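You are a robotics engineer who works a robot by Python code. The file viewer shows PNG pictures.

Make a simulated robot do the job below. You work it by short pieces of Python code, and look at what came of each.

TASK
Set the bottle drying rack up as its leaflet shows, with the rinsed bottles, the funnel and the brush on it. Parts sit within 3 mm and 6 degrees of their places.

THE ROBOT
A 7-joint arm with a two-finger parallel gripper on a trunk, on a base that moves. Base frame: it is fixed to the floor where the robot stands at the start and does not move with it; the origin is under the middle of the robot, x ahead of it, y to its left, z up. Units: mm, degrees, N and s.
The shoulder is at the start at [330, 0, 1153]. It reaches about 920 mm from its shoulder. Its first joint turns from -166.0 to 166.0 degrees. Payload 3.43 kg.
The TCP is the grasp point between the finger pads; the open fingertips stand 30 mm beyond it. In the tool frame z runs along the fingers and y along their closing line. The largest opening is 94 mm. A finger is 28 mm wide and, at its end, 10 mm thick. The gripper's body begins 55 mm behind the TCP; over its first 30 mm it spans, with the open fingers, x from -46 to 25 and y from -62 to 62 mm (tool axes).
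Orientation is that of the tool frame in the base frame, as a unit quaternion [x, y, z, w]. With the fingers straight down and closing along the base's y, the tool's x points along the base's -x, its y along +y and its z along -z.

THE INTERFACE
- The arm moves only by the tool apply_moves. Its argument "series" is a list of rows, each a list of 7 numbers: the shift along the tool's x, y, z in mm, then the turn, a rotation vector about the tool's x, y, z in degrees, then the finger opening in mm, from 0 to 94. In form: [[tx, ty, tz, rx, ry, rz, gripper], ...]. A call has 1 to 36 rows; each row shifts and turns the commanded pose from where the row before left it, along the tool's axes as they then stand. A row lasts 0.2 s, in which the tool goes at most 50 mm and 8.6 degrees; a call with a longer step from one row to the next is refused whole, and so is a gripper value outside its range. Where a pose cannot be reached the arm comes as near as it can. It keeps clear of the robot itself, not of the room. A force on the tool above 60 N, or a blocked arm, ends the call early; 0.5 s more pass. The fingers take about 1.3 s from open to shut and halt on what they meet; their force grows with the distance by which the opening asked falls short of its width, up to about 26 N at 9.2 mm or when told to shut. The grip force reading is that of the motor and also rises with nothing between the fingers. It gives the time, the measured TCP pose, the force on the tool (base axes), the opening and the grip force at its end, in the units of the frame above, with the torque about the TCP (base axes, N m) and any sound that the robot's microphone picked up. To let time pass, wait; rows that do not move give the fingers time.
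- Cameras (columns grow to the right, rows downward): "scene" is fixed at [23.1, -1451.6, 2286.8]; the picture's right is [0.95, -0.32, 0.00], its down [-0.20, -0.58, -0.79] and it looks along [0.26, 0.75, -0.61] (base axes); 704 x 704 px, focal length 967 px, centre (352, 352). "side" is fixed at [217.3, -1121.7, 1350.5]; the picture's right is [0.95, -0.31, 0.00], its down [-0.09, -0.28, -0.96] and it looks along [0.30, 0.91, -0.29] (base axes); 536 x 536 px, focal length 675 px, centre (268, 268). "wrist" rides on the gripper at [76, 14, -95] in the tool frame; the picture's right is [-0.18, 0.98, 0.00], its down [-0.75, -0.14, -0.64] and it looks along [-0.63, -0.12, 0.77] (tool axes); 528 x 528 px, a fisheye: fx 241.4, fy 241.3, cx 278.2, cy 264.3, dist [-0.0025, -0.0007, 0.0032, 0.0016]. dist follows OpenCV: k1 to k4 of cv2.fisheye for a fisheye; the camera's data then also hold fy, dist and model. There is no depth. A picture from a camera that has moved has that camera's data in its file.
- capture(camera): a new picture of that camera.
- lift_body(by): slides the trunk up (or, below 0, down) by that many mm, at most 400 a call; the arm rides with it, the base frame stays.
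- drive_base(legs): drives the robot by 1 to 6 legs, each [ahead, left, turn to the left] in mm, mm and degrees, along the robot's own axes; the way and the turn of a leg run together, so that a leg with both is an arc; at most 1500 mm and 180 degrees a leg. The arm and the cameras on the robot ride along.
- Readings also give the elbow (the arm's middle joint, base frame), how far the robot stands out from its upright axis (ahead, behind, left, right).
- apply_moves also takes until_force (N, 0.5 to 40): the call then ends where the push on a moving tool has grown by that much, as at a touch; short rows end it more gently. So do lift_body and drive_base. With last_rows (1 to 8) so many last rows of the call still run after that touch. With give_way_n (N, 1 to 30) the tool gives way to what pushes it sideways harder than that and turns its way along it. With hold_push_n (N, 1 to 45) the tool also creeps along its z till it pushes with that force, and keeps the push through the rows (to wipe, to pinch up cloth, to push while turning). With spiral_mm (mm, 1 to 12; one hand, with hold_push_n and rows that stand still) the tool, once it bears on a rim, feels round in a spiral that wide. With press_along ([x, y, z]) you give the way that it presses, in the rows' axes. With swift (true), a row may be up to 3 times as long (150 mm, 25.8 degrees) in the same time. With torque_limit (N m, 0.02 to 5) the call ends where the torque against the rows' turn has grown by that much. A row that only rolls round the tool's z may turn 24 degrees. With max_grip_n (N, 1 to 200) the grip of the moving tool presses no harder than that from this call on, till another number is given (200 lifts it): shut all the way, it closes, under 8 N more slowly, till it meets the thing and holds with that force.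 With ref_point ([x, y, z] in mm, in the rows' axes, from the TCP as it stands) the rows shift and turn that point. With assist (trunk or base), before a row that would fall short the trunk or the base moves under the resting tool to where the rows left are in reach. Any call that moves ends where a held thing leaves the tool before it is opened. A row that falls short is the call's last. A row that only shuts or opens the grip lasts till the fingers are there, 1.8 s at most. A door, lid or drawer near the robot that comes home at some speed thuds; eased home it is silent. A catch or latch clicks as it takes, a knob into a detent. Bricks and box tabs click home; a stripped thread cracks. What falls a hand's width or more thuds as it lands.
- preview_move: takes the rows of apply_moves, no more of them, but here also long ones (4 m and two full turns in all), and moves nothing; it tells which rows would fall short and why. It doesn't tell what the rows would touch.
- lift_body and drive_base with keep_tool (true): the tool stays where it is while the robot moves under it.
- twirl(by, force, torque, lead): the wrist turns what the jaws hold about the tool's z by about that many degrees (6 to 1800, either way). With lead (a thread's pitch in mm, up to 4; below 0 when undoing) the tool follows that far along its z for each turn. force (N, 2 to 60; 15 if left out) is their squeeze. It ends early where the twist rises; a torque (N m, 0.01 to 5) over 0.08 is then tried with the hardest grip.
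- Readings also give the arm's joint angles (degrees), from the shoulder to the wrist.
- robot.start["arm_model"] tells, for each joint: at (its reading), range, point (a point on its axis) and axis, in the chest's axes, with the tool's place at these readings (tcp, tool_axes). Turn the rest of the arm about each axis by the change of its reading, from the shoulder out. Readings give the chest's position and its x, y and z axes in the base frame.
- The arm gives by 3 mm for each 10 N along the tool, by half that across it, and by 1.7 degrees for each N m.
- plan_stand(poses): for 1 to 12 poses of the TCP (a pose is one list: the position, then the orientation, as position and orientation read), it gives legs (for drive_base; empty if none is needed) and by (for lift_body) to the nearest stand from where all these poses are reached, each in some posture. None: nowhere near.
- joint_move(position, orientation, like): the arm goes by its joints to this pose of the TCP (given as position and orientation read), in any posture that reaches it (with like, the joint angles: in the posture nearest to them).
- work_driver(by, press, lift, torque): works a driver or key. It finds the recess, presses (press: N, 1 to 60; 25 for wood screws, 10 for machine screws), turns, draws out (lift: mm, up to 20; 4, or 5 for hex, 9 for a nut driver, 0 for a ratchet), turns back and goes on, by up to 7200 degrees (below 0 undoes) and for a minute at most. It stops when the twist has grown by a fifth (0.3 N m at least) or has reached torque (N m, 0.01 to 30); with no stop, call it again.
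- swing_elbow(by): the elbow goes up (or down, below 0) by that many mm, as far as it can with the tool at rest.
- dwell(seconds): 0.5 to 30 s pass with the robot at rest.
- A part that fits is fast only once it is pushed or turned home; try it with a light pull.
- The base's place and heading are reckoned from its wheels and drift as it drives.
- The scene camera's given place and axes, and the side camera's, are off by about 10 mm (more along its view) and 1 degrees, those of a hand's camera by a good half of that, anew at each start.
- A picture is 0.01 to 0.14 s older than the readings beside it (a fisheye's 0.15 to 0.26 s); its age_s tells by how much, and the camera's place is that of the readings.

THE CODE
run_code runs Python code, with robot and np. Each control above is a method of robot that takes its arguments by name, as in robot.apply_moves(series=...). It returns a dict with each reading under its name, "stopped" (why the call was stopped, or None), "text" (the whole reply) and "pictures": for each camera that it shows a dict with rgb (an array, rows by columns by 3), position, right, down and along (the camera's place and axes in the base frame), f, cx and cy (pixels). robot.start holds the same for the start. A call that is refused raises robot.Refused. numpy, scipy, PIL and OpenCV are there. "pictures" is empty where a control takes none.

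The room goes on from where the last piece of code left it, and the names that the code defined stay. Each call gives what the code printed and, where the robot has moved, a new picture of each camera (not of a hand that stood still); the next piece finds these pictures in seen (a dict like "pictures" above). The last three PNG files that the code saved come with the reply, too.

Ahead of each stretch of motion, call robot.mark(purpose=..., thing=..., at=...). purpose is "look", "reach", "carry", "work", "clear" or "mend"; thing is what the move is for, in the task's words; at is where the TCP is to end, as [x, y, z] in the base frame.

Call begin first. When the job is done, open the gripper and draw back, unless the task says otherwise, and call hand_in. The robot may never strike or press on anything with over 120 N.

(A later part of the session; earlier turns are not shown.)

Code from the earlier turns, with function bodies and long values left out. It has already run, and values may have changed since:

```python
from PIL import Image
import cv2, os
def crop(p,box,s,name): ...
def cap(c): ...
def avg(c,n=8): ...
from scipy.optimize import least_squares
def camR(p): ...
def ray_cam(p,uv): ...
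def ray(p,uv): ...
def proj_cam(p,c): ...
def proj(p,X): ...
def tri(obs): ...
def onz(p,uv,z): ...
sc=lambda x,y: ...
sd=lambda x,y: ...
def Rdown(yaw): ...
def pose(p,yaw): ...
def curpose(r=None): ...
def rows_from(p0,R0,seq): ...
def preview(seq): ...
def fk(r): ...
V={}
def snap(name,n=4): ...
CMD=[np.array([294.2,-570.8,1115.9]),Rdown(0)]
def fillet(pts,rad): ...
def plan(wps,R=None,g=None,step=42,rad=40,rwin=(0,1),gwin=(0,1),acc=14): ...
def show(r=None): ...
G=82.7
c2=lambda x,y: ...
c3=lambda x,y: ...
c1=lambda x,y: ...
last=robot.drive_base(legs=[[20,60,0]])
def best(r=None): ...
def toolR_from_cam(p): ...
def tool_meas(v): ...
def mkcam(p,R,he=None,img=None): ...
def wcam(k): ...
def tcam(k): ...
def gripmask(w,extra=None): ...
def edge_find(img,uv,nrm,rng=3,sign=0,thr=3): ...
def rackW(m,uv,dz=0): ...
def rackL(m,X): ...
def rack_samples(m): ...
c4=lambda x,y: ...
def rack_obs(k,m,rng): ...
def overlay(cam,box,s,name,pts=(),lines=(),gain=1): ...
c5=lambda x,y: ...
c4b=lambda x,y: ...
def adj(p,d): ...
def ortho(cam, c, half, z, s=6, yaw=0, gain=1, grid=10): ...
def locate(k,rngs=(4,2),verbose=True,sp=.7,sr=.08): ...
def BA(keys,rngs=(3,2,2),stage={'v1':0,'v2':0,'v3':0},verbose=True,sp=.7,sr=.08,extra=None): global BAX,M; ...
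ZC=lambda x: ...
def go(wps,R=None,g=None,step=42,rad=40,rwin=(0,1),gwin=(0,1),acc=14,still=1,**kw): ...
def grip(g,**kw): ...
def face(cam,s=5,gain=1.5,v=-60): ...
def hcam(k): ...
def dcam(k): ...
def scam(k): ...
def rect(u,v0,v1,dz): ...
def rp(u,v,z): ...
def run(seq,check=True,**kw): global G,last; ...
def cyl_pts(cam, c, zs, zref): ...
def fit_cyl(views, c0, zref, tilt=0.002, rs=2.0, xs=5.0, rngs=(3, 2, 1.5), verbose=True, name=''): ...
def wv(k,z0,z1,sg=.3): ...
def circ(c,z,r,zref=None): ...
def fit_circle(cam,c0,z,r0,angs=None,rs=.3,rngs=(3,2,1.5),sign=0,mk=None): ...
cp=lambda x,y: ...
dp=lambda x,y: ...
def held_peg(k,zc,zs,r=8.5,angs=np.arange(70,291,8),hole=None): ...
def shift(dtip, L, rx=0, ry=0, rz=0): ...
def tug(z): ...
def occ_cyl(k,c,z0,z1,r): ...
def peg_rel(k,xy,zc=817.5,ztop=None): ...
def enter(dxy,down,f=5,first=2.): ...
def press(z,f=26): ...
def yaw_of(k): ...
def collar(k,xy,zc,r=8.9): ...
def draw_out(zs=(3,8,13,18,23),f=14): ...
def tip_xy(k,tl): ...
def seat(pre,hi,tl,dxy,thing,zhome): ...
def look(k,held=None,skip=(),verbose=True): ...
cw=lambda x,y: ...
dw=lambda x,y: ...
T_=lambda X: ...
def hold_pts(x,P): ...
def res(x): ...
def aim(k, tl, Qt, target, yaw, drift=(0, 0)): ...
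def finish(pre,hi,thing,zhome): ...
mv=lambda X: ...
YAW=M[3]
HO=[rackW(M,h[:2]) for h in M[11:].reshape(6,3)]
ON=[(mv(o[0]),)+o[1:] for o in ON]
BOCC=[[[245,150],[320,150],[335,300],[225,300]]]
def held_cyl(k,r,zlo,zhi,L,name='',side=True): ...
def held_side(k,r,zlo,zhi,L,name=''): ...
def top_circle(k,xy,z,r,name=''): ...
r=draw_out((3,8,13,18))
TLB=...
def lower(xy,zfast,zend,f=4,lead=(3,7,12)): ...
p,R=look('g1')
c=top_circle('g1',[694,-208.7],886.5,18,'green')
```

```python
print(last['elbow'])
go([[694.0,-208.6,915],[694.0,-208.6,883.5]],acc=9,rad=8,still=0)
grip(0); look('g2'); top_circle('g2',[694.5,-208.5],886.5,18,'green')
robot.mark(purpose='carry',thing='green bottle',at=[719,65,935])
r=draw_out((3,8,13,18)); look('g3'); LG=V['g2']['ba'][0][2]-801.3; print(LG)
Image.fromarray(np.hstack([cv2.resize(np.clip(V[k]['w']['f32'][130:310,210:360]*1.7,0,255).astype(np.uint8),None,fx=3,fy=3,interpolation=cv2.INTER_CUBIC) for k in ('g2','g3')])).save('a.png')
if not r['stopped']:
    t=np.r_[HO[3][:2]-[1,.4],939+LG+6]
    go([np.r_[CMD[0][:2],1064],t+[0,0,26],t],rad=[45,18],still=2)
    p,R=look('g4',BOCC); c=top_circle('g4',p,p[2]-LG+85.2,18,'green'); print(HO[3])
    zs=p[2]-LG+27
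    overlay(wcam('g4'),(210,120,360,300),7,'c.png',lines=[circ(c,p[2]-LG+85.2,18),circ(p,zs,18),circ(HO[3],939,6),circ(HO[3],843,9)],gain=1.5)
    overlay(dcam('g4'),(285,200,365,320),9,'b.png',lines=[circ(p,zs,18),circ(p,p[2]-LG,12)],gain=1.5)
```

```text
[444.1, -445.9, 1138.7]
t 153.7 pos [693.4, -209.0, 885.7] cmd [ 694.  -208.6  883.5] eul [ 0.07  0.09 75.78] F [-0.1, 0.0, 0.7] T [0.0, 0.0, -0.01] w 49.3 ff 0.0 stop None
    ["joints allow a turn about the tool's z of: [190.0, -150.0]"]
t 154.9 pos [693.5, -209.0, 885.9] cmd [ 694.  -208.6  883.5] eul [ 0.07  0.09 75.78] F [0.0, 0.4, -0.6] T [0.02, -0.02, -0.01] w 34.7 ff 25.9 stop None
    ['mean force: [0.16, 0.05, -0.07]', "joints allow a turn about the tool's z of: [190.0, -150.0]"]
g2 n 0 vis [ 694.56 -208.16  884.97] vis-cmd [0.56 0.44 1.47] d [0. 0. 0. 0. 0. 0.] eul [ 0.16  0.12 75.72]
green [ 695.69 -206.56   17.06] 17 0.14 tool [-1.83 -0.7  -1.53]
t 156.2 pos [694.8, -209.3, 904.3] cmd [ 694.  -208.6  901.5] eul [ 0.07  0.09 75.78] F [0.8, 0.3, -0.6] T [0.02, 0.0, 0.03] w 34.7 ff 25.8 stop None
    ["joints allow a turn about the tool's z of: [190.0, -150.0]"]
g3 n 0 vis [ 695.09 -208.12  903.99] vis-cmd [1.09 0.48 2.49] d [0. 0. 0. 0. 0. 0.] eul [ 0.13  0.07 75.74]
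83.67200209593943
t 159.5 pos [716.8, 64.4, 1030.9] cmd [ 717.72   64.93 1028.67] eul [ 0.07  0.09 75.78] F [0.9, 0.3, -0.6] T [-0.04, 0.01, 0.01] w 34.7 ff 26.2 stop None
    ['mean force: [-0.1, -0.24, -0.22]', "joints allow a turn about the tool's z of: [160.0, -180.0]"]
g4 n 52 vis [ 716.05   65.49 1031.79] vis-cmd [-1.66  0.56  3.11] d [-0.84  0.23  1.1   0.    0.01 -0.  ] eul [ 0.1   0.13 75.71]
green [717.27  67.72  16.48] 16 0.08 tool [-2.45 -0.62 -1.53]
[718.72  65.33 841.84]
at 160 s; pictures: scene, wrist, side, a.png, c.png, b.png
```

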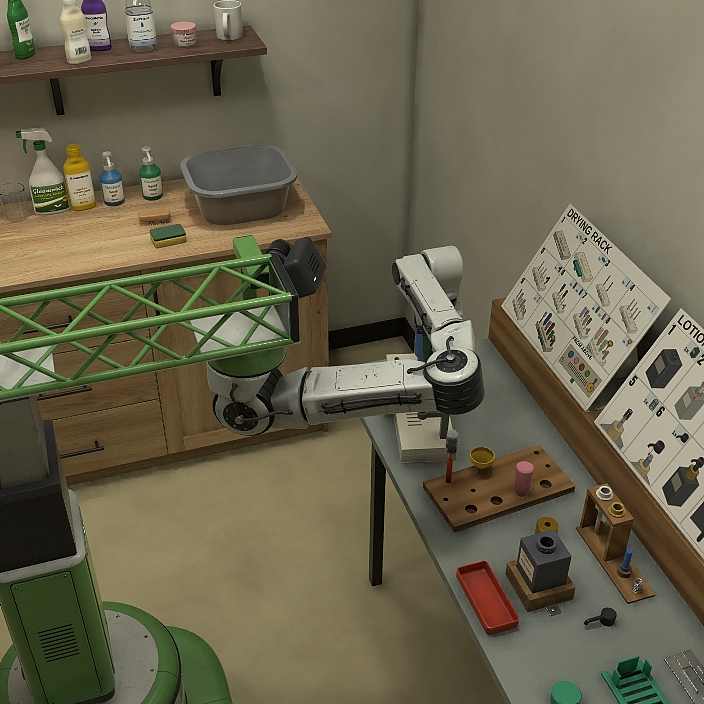

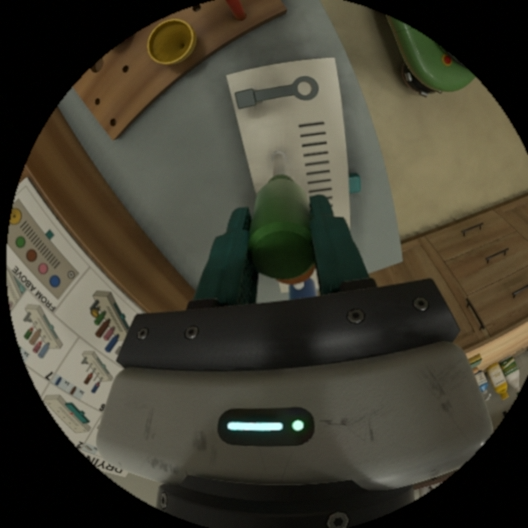

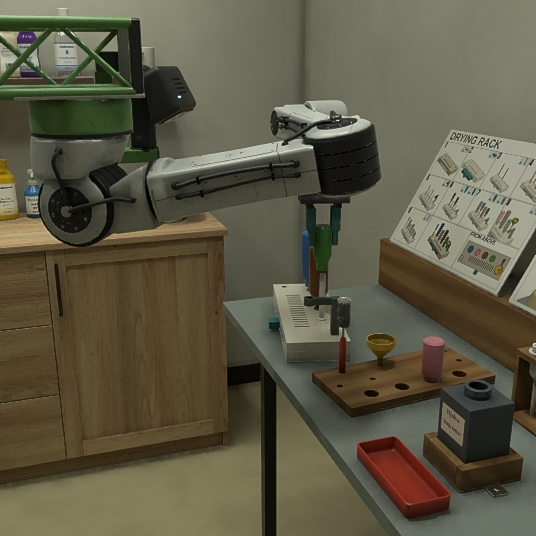

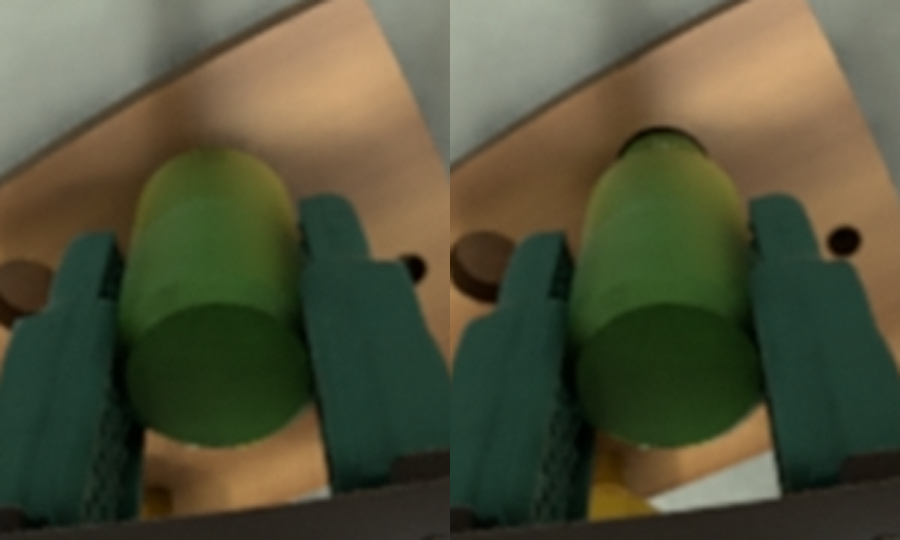

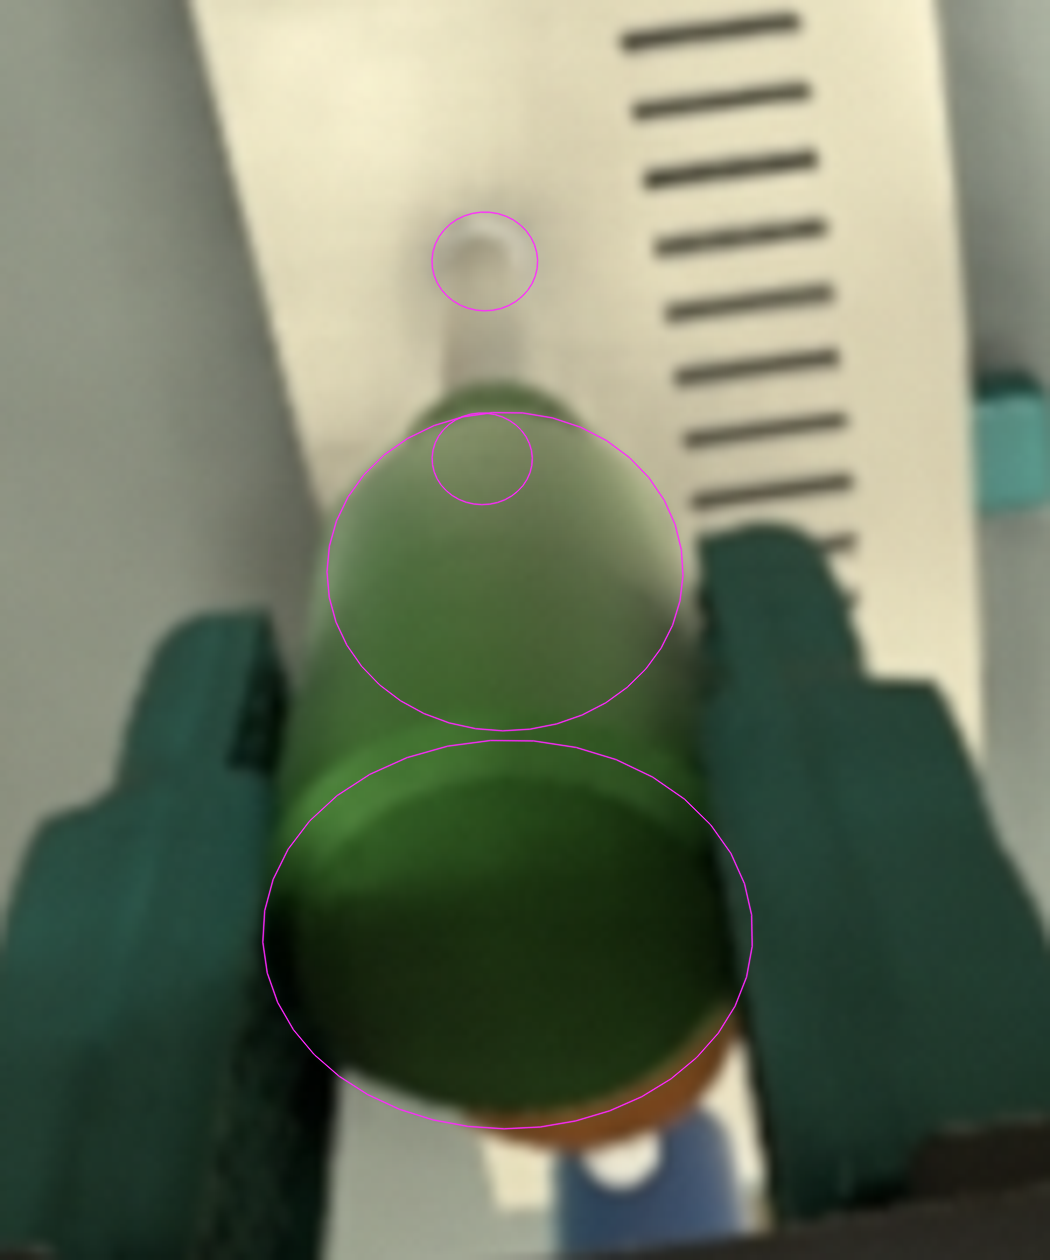

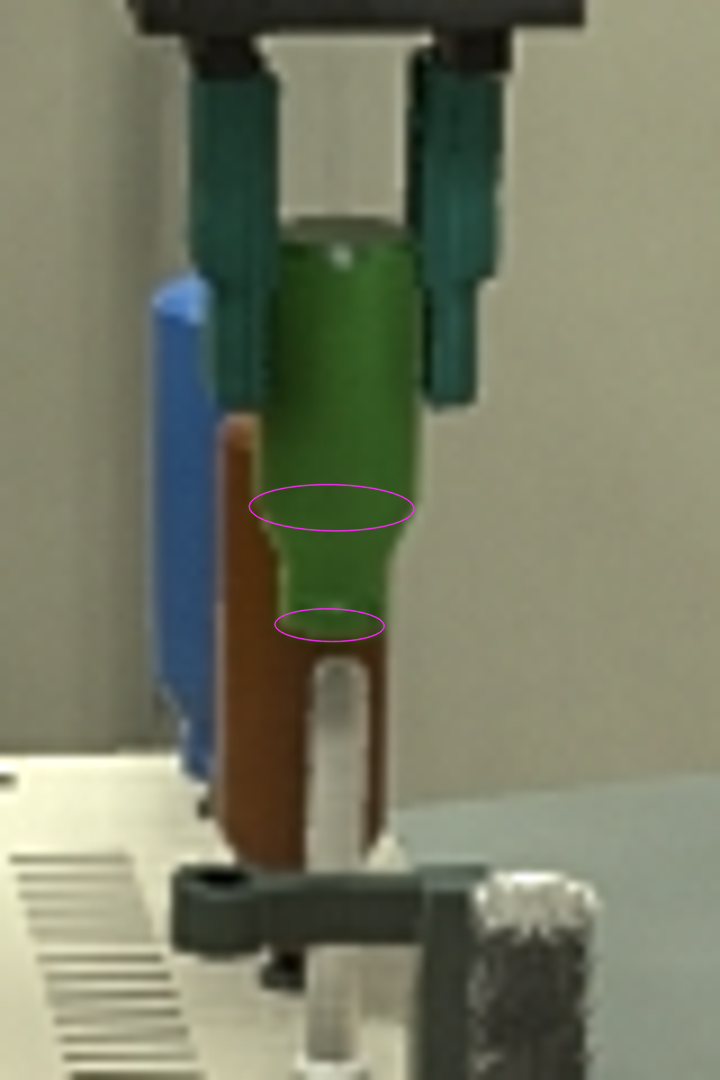

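```python
def mouth(k,L,r=12):
    p,R=V[k]['ba']; c,n,e=fit_circle(wcam(k),p+R.apply([0,-.5,L]),p[2]-L+1,r,np.arange(140,221,5)+yaw_of(k),rs=.02)
    tl=R.inv().apply(np.r_[c[:2],p[2]-L]-p); print('mouth',c,n,e,'tool',tl); return tl
TLG=mouth('g4',LG)
cam=wcam('g4')
def virtual(cam,uv,up,f,W,H,gain=1.3):
    o,z=ray(cam,uv); x=np.cross(z,up); x/=np.linalg.norm(x); y=np.cross(z,x)
    uu,vv=np.meshgrid(np.arange(W)-W/2,np.arange(H)-H/2); D=z+uu[...,None]*x/f+vv[...,None]*y/f; q=proj(cam,o+100*D).astype(np.float32)
    return np.clip(cv2.remap(cam['f32'],q[...,0],q[...,1],cv2.INTER_CUBIC)*gain,0,255).astype(np.uint8)
Image.fromarray(virtual(cam,(55,300),np.array([0,0,1.]),900,1200,1100)).save('a.png')
```

```text
mouth [716.39  65.02  12.  ] 17 0.07 tool [ 0.19 -0.59 83.67]
at 160 s; pictures: a.png
```

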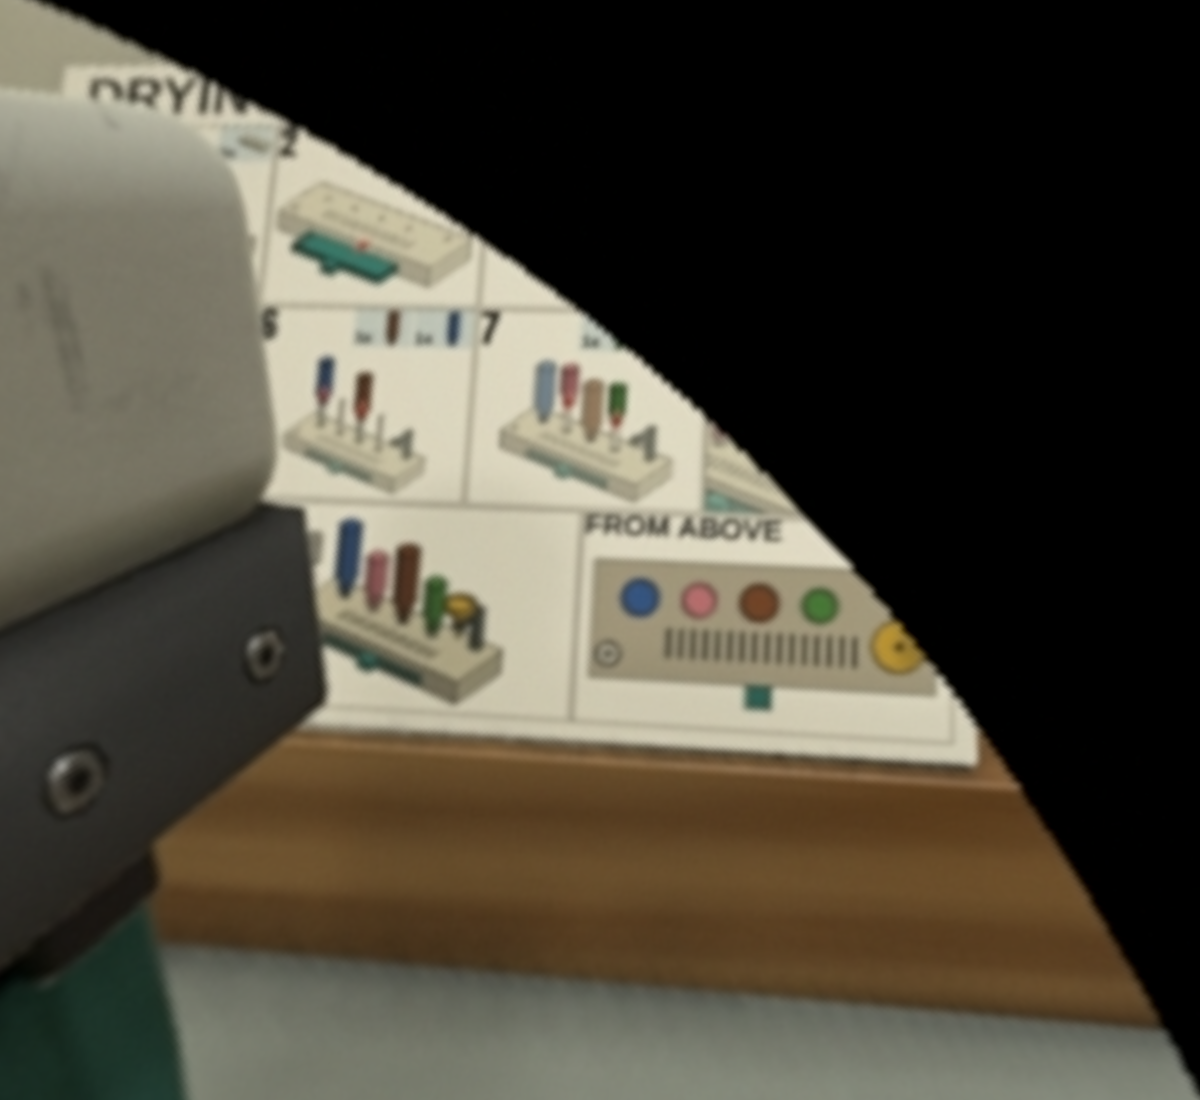

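```python
lower(np.array([718.9,65.25]),943,926)
p,R=look('g5',BOCC); TL_=mouth('g5',LG); print('mouth-peg',(p+R.apply(TLG))-np.r_[HO[3][:2],842])
overlay(dcam('g5'),(285,230,365,340),9,'b.png',lines=[circ(HO[3],880,18)],gain=1.5)
```

```text
t 161.6 pos [717.1, 65.9, 945.3] cmd [718.9   65.25 943.  ] eul [ 0.07  0.09 75.78] F [0.0, -0.3, -1.3] T [0.0, 0.0, 0.02] w 34.7 ff 25.8 stop None
    ["joints allow a turn about the tool's z of: [160.0, -180.0]"]
t 163.2 pos [720.1, 65.8, 936.1] cmd [718.9   65.25 934.79] eul [ 0.07  0.09 75.78] F [0.1, -0.2, 1.6] T [0.0, 0.0, -0.05] w 34.7 ff 26.1 stop stopped in row 6: the force on the tool changed by as much as was asked; the commanded pose now lies on the row's line, as far along as the tool got
    ["joints allow a turn about the tool's z of: [160.0, -180.0]", "stopped in row 6: the force on the tool changed by as much as was asked; the commanded pose now lies on the row's line, as far along as the tool got"]
g5 n 56 vis [719.89  65.79 935.92] vis-cmd [0.99 0.54 1.14] d [-0.21  0.11  0.72 -0.    0.01 -0.02] eul [ 0.14  0.15 75.68]
mouth [719.9   65.19  12.  ] 17 0.22 tool [ 0.36 -0.35 83.67]
mouth-peg [ 1.45 -0.03 10.25]
at 163 s; pictures: scene, wrist, side, b.png
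```

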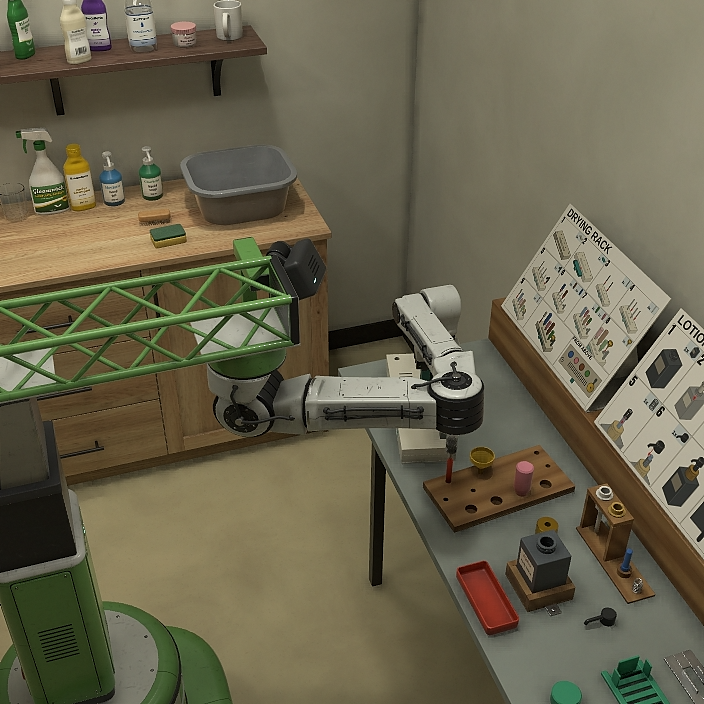

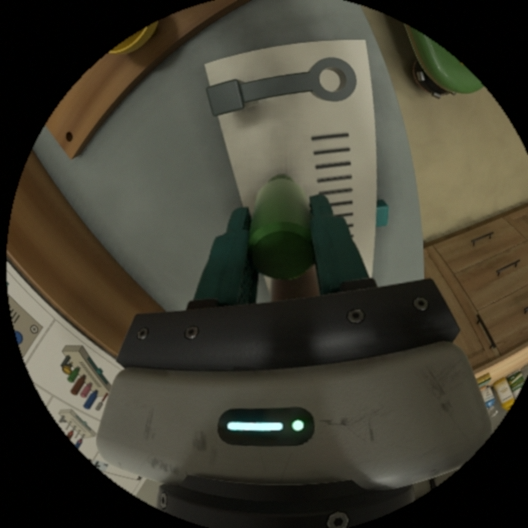

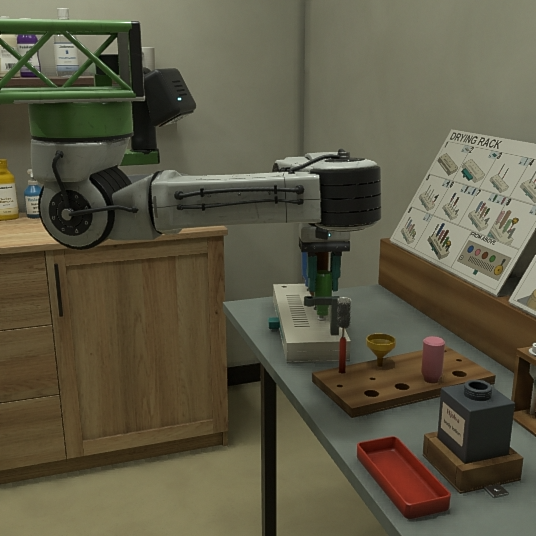

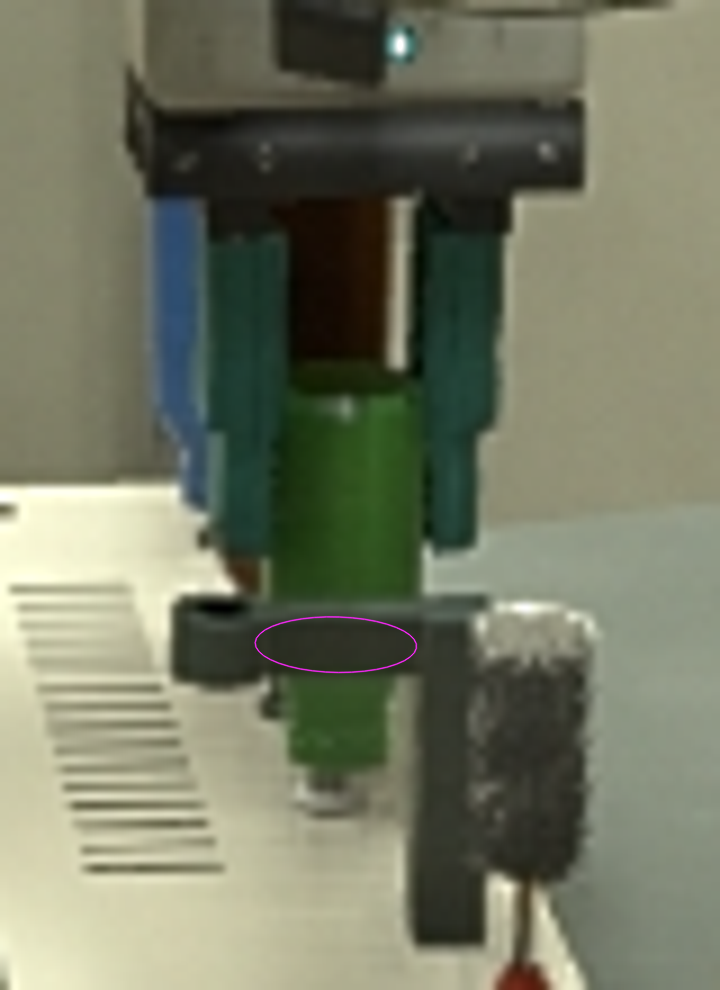

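```python
p=CMD[0]+[-1.5,.1,.7]; run([(p,CMD[1],0),(p,CMD[1],0)],check=False)
p,R=look('g6',BOCC); print('mouth-peg',(p+R.apply(TLG))-np.r_[HO[3][:2],842])
ON.append((HO[3],850,942,20))
robot.mark(purpose='clear',thing='green bottle',at=[717,65,990])
grip(49)
robot.mark(purpose='reach',thing='pink bottle',at=[813,-198,884])
go([CMD[0]+[0,-4,72],[809,-186,958],[813,-197.9,937]],rad=[24,14],still=2)
p,R=look('k1'); c=top_circle('k1',[813.5,-197.6],886.5,18,'pink')
overlay(wcam('k1'),(200,130,370,280),5,'a.png',lines=[circ(c,886.5,c[2])],gain=1.5)
overlay(dcam('k1'),(285,230,365,340),9,'b.png',lines=[circ(HO[3],880,18),circ(HO[3],938,18)],gain=1.5)
```

```text
t 163.6 pos [717.4, 64.0, 935.8] cmd [717.4   65.35 935.49] eul [ 0.07  0.09 75.78] F [-0.2, 0.3, -0.8] T [0.0, 0.0, 0.04] w 34.7 ff 25.8 stop None
    ["joints allow a turn about the tool's z of: [160.0, -180.0]"]
g6 n 55 vis [719.04  65.51 936.19] vis-cmd [1.64 0.16 0.7 ] d [ 0.61  1.48  0.61  0.    0.01 -0.01] eul [ 0.13  0.14 75.72]
mouth-peg [ 0.61 -0.3  10.52]
t 164.4 pos [716.9, 64.3, 936.1] cmd [717.4   65.35 935.49] eul [ 0.07  0.09 75.78] F [-0.7, 0.0, 0.0] T [0.0, -0.01, 0.01] w 48.5 ff 0.0 stop None
    ['mean force: [0.11, -0.06, -0.29]', "joints allow a turn about the tool's z of: [160.0, -180.0]"]
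t 167.3 pos [811.3, -198.0, 939.2] cmd [ 813.  -197.9  937. ] eul [ 0.07  0.09 75.78] F [1.4, 0.2, 0.3] T [-0.03, 0.01, 0.0] w 48.5 ff 0.0 stop None
    ['mean force: [-0.39, -0.04, 0.27]', "joints allow a turn about the tool's z of: [200.0, -140.0]"]
k1 n 19 vis [ 811.54 -197.37  938.65] vis-cmd [-1.46  0.53  1.65] d [-0.7  -0.24  0.26  0.01  0.01  0.01] eul [ 0.18  0.1  75.74]
pink [ 814.47 -196.59   18.15] 33 0.12 tool [-1.57 -2.81 52.14]
at 167 s; pictures: scene, wrist, side, a.png, b.png
```

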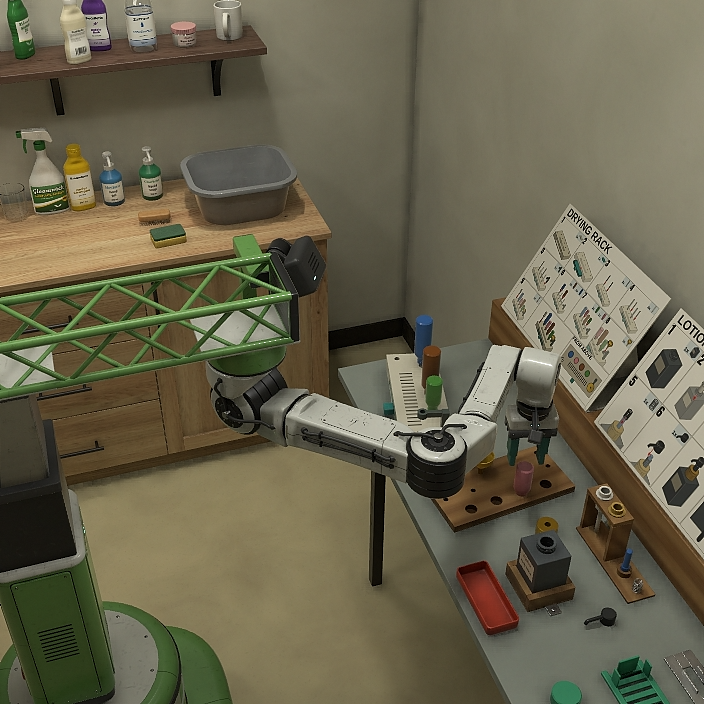

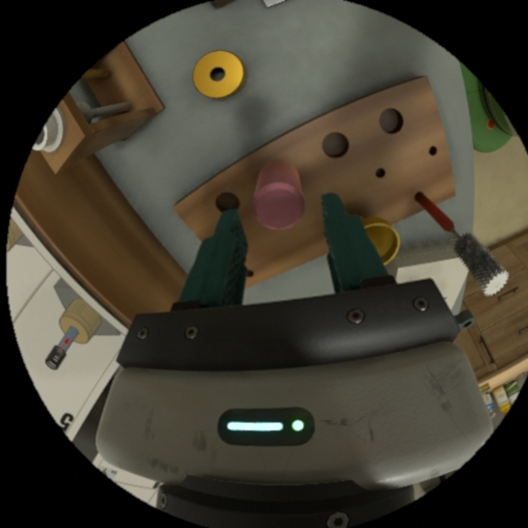

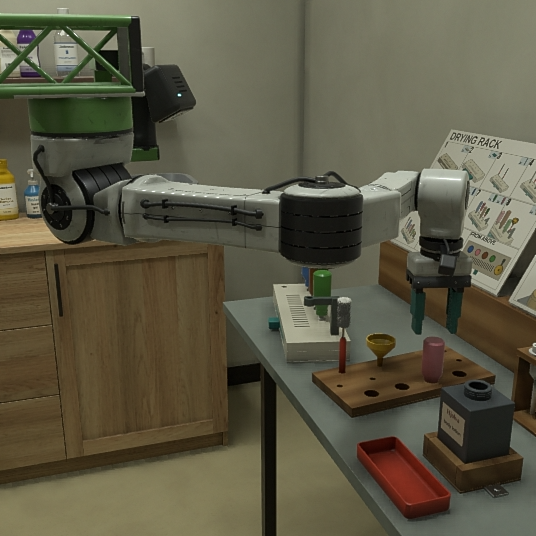

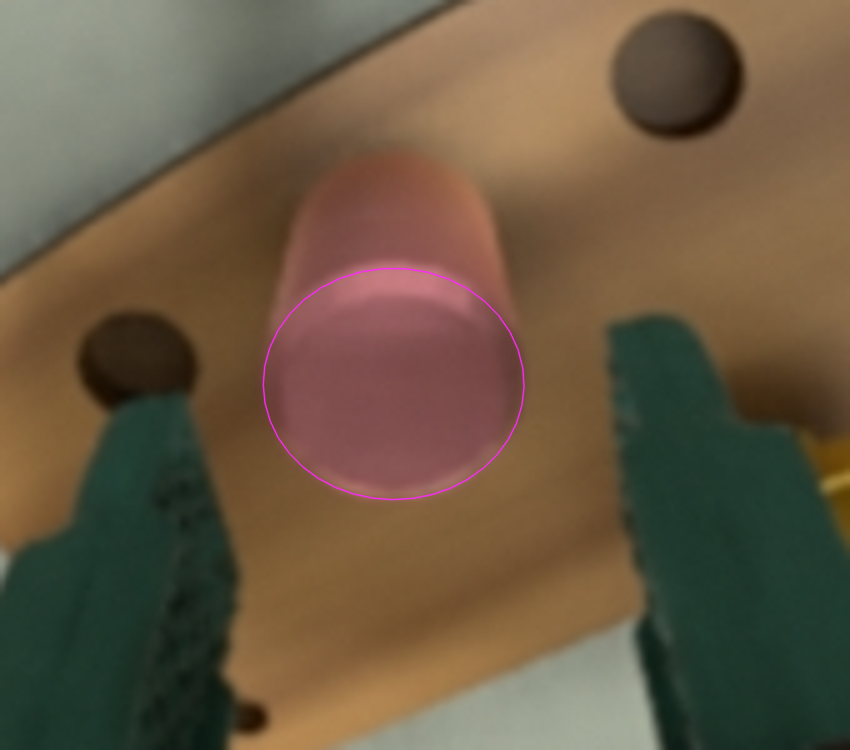

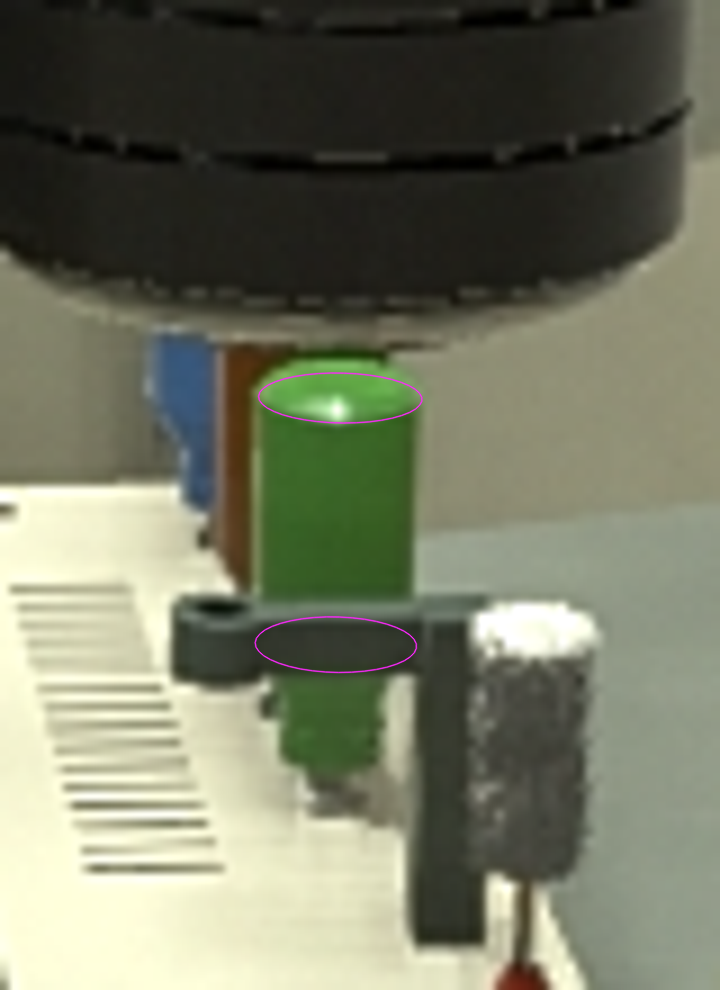

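```python
go([[814.6,-197.5,915],[814.6,-197.5,883.5]],acc=9,rad=8,still=0)
grip(0); look('k2')
robot.mark(purpose='carry',thing='pink bottle',at=[749,182,935])
r=draw_out((3,8,13,18)); look('k3'); LG=V['k2']['ba'][0][2]-801.3; print(LG)
Image.fromarray(np.hstack([cv2.resize(np.clip(V[k]['w']['f32'][130:310,210:360]*1.7,0,255).astype(np.uint8),None,fx=3,fy=3,interpolation=cv2.INTER_CUBIC) for k in ('g3','k2','k3')])).save('a.png')
if not r['stopped']:
    t=np.r_[HO[1][:2]-[1,.4],939+LG+5]
    go([np.r_[CMD[0][:2],975],[790,70,1085],np.r_[t[:2],1082],t],rad=[30,60,22],still=2)
    p,R=look('k4',BOCC); TLG=mouth('k4',LG); print('mouth-peg',(p+R.apply(TLG))-np.r_[HO[1][:2],939])
    overlay(wcam('k4'),(210,120,360,300),6,'c.png',lines=[circ(p+R.apply(TLG),p[2]-LG+1,12),circ(HO[1],939,6),circ(HO[1],843,9)],gain=1.5)
    overlay(dcam('k4'),(275,180,355,300),8,'b.png',gain=1.5)
```

```text
t 168.6 pos [814.6, -196.9, 885.5] cmd [ 814.6 -197.5  883.5] eul [ 0.07  0.09 75.78] F [0.0, -0.4, 0.1] T [0.01, 0.01, 0.0] w 48.5 ff 0.0 stop None
    ["joints allow a turn about the tool's z of: [200.0, -140.0]"]
t 169.8 pos [815.1, -197.0, 885.8] cmd [ 814.6 -197.5  883.5] eul [ 0.07  0.09 75.78] F [-0.4, -0.4, 0.8] T [0.01, 0.01, 0.0] w 34.6 ff 26.1 stop None
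    ['mean force: [-0.04, -0.2, 0.44]', "joints allow a turn about the tool's z of: [200.0, -140.0]"]
k2 n 20 vis [ 814.7  -196.69  884.86] vis-cmd [0.1  0.81 1.36] d [-0.58 -0.33  0.11 -0.01  0.02 -0.01] eul [ 0.15  0.18 75.77]
t 171.1 pos [814.3, -198.7, 902.2] cmd [ 814.6 -197.5  901.5] eul [ 0.07  0.09 75.78] F [-0.2, -0.5, -0.1] T [-0.01, 0.0, 0.01] w 34.6 ff 26.0 stop None
    ["joints allow a turn about the tool's z of: [200.0, -140.0]"]
k3 n 16 vis [ 815.57 -196.86  901.53] vis-cmd [0.97 0.64 0.03] d [ 0.48  0.19 -0.22 -0.01  0.01 -0.02] eul [ 0.19  0.12 75.75]
83.5574908540741
t 174.7 pos [746.6, 180.8, 1029.9] cmd [ 747.66  181.29 1027.56] eul [ 0.07  0.09 75.78] F [0.3, -0.3, 0.3] T [-0.05, -0.01, 0.0] w 34.7 ff 26.2 stop None
    ['mean force: [-0.13, -0.13, -0.29]', "joints allow a turn about the tool's z of: [160.0, -180.0]"]
k4 n 80 vis [ 747.03  182.39 1028.67] vis-cmd [-0.62  1.1   1.11] d [-0.43  0.15  0.3  -0.    0.01 -0.01] eul [ 0.19  0.13 75.73]
mouth [747.28 182.04  12.  ] 17 0.11 tool [ 0.08 -0.6  83.56]
mouth-peg [-1.38  0.35  6.11]
at 175 s; pictures: scene, wrist, side, a.png, c.png, b.png
```

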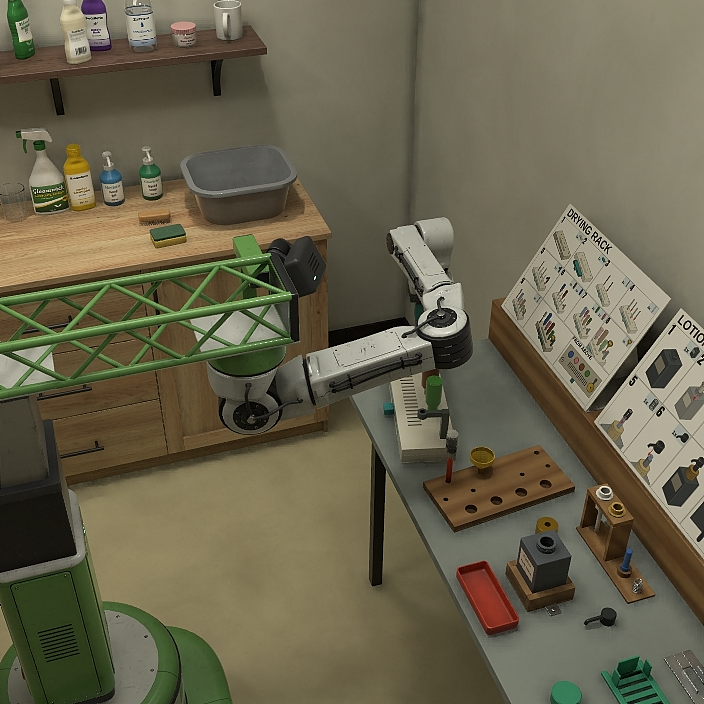

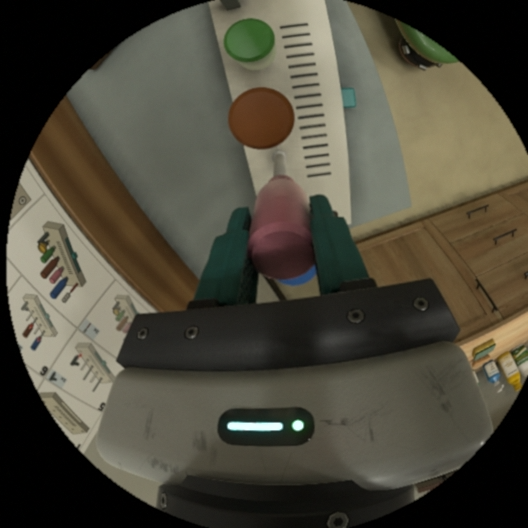

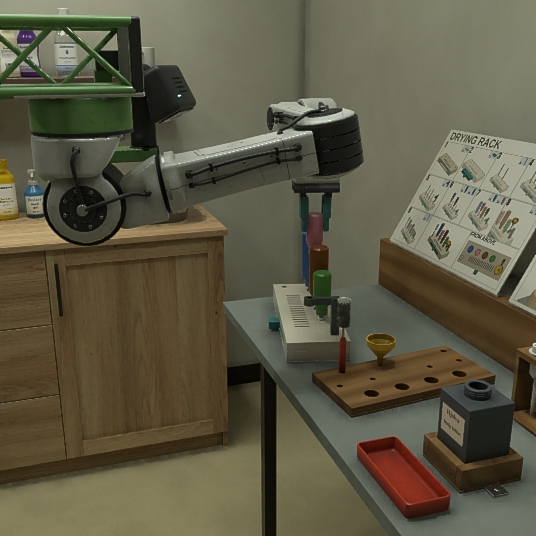

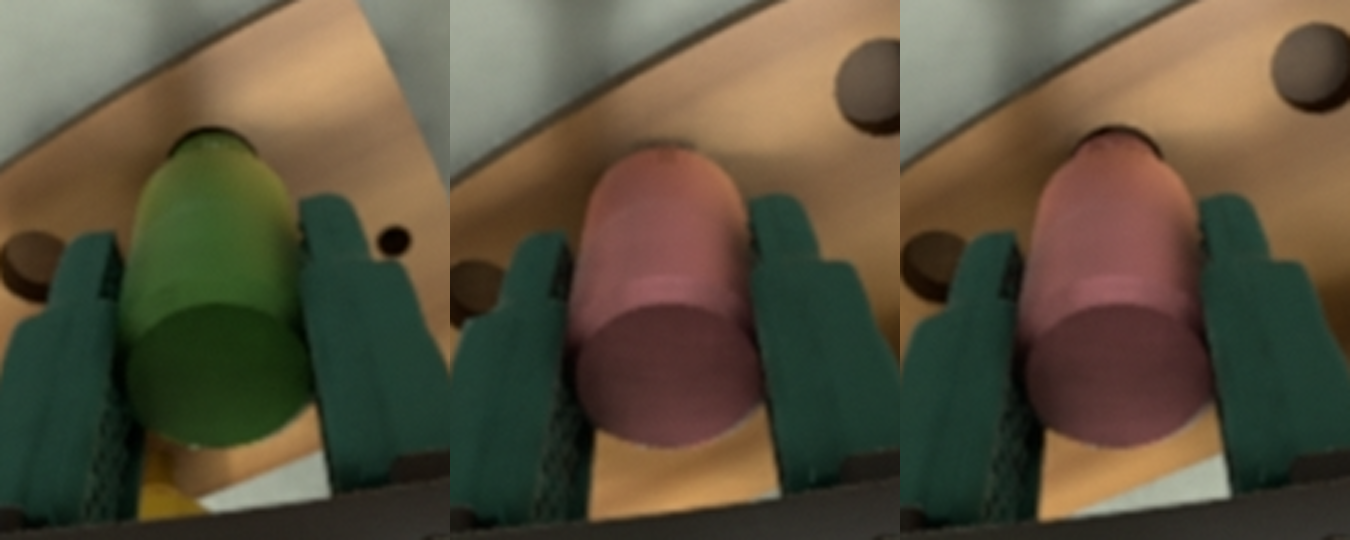

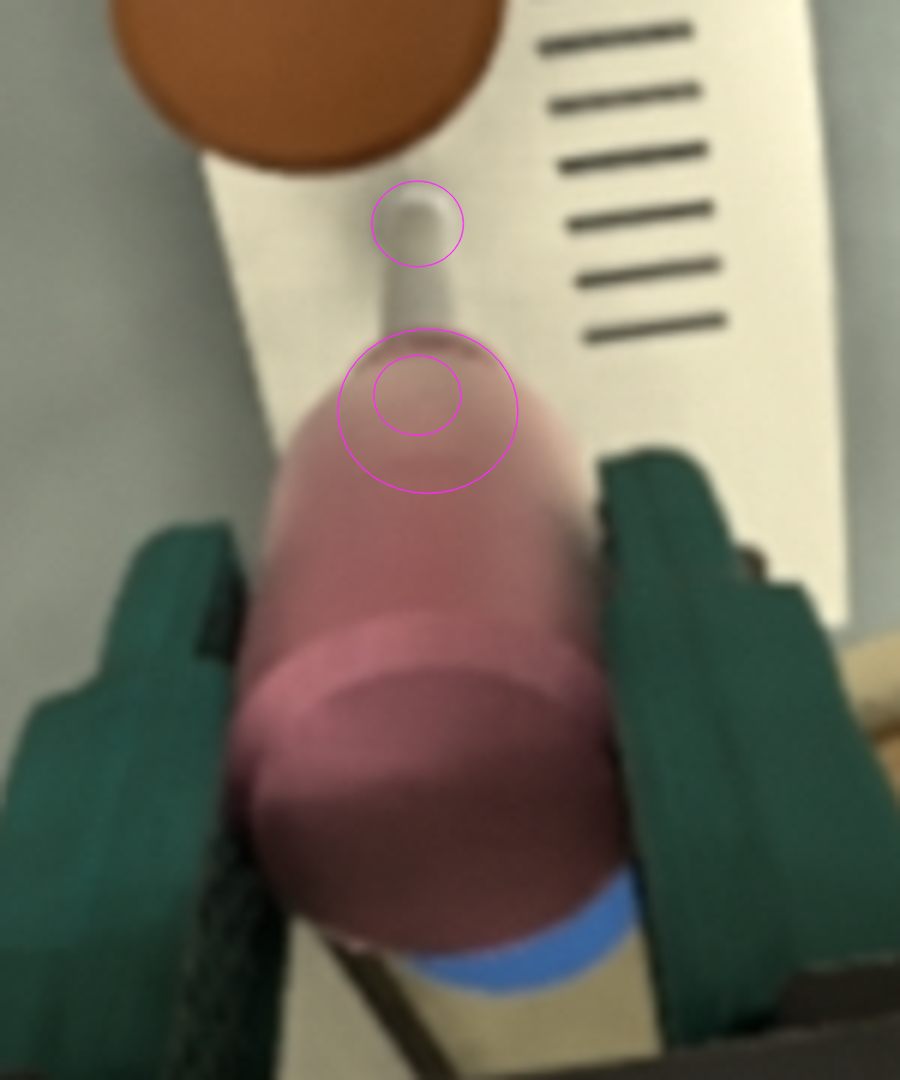

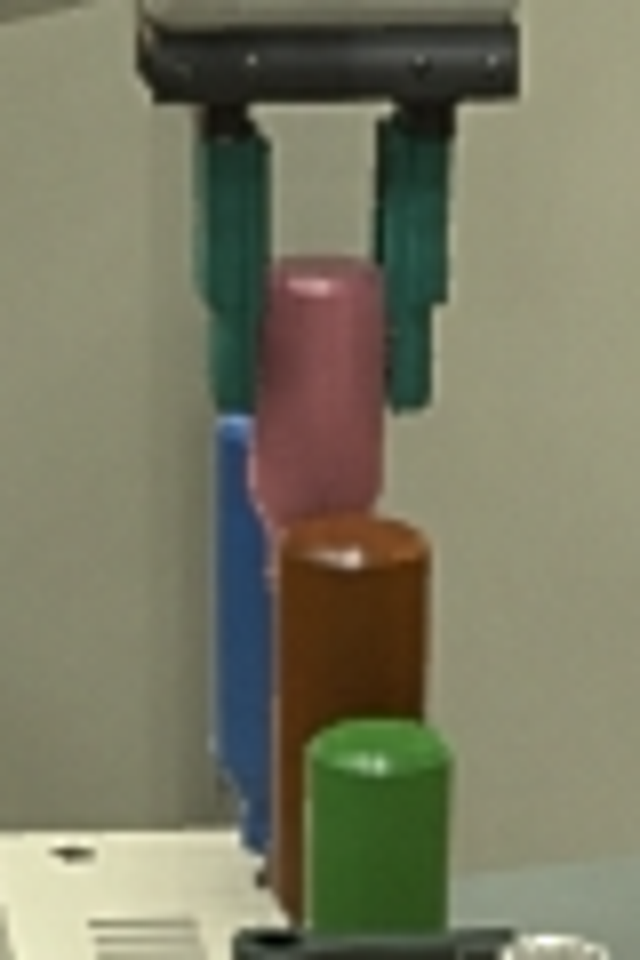

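```python
lower(np.array([747.6,181.15]),943,926)
p,R=look('k5',BOCC); print('mouth-peg',(p+R.apply(TLG))-np.r_[HO[1][:2],842])
# funnel and ring from earlier views
def circle3d(keys,c0,z0,r0,angs=None,rngs=(3,2,1.5),sign=0):
    x=np.r_[c0[:2],z0,r0,0,0].astype(float); t=np.radians(np.arange(0,360,8))
    def f(x,t): 
        d=np.c_[np.cos(t),np.sin(t)]; return x[:3]+x[3]*np.c_[d,-(d@x[4:6])]
    for rng in rngs:
        obs=[]
        for k in keys:
            cam=wcam(k); tt=t
            if angs is not None: v=x[:2]-cam['position'][:2]; tt=np.arctan2(v[1],v[0])+np.radians(angs)
            uv=proj(cam,f(x,tt)); tg=proj(cam,f(x,tt+.01))-uv; n=np.c_[tg[:,1],-tg[:,0]]; n/=np.linalg.norm(n,axis=1)[:,None]; n*=np.sign(((uv-proj(cam,x[:3]))*n).sum(1))[:,None]
            im=cam['f32']; yel=(im[...,0]+im[...,1]-2*im[...,2])/(im.sum(2)+10)*255
            e,ok=edge_find(yel if sign else im,uv,n,rng,sign,3); mk=gripmask(V[k]['r']['width']); ui=np.clip(uv.round().astype(int),0,527); ok&=mk[ui[:,1],ui[:,0]]==0
            obs.append((cam,tt,e,n,ok))
        s=least_squares(lambda x:np.concatenate([((proj(cam,f(x,tt))-e)*n).sum(1)[ok]/.3 for cam,tt,e,n,ok in obs]+[x[4:6]/.1]),x,loss='cauchy',x_scale=[1,1,1,1,.02,.02]); x=s.x
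    print(x[:4],'tilt',np.degrees(x[4:6]),'med',np.median(np.abs(s.fun))*.3,[o[4].sum() for o in obs]); return x,f(x,t)
xf,ptsF=circle3d(['b1','c1','v3','v4','s1','t1','g4','q5'],[755.3,-117.8],868,25,angs=np.arange(-80,81,6),sign=-1)
overlay(dcam('k4'),(355,325,410,380),16,'a.png',lines=[ptsF],gain=1.5)
overlay(wcam('b1'),(335,125,420,210),10,'b.png',lines=[ptsF],gain=1.5)
```

```text
t 176.8 pos [747.5, 181.3, 942.4] cmd [747.6  181.15 943.  ] eul [ 0.16  0.02 75.78] F [-0.4, 0.0, -0.4] T [0.0, 0.04, 0.01] w 34.7 ff 26.2 stop None
    ["joints allow a turn about the tool's z of: [160.0, -180.0]"]
t 178.3 pos [747.9, 180.7, 935.7] cmd [747.6  181.15 934.33] eul [ 0.07  0.09 75.78] F [-0.5, 0.6, 1.3] T [0.01, 0.0, 0.04] w 34.7 ff 25.8 stop stopped in row 5: the force on the tool changed by as much as was asked; the commanded pose now lies on the row's line, as far along as the tool got
    ["joints allow a turn about the tool's z of: [160.0, -180.0]", "stopped in row 5: the force on the tool changed by as much as was asked; the commanded pose now lies on the row's line, as far along as the tool got"]
k5 n 68 vis [747.94 181.84 935.14] vis-cmd [0.34 0.69 0.82] d [-0.38  0.32 -0.02 -0.01  0.01  0.01] eul [ 0.14  0.15 75.76]
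mouth-peg [-0.4  -0.23  9.59]
[ 755.95 -118.18  868.69   23.88] tilt [ 0.45 -0.78] med 0.10773852998285248 [np.int64(27), np.int64(20), np.int64(27), np.int64(27), np.int64(27), np.int64(16), np.int64(13), np.int64(27)]
at 178 s; pictures: scene, wrist, side, a.png, b.png
```

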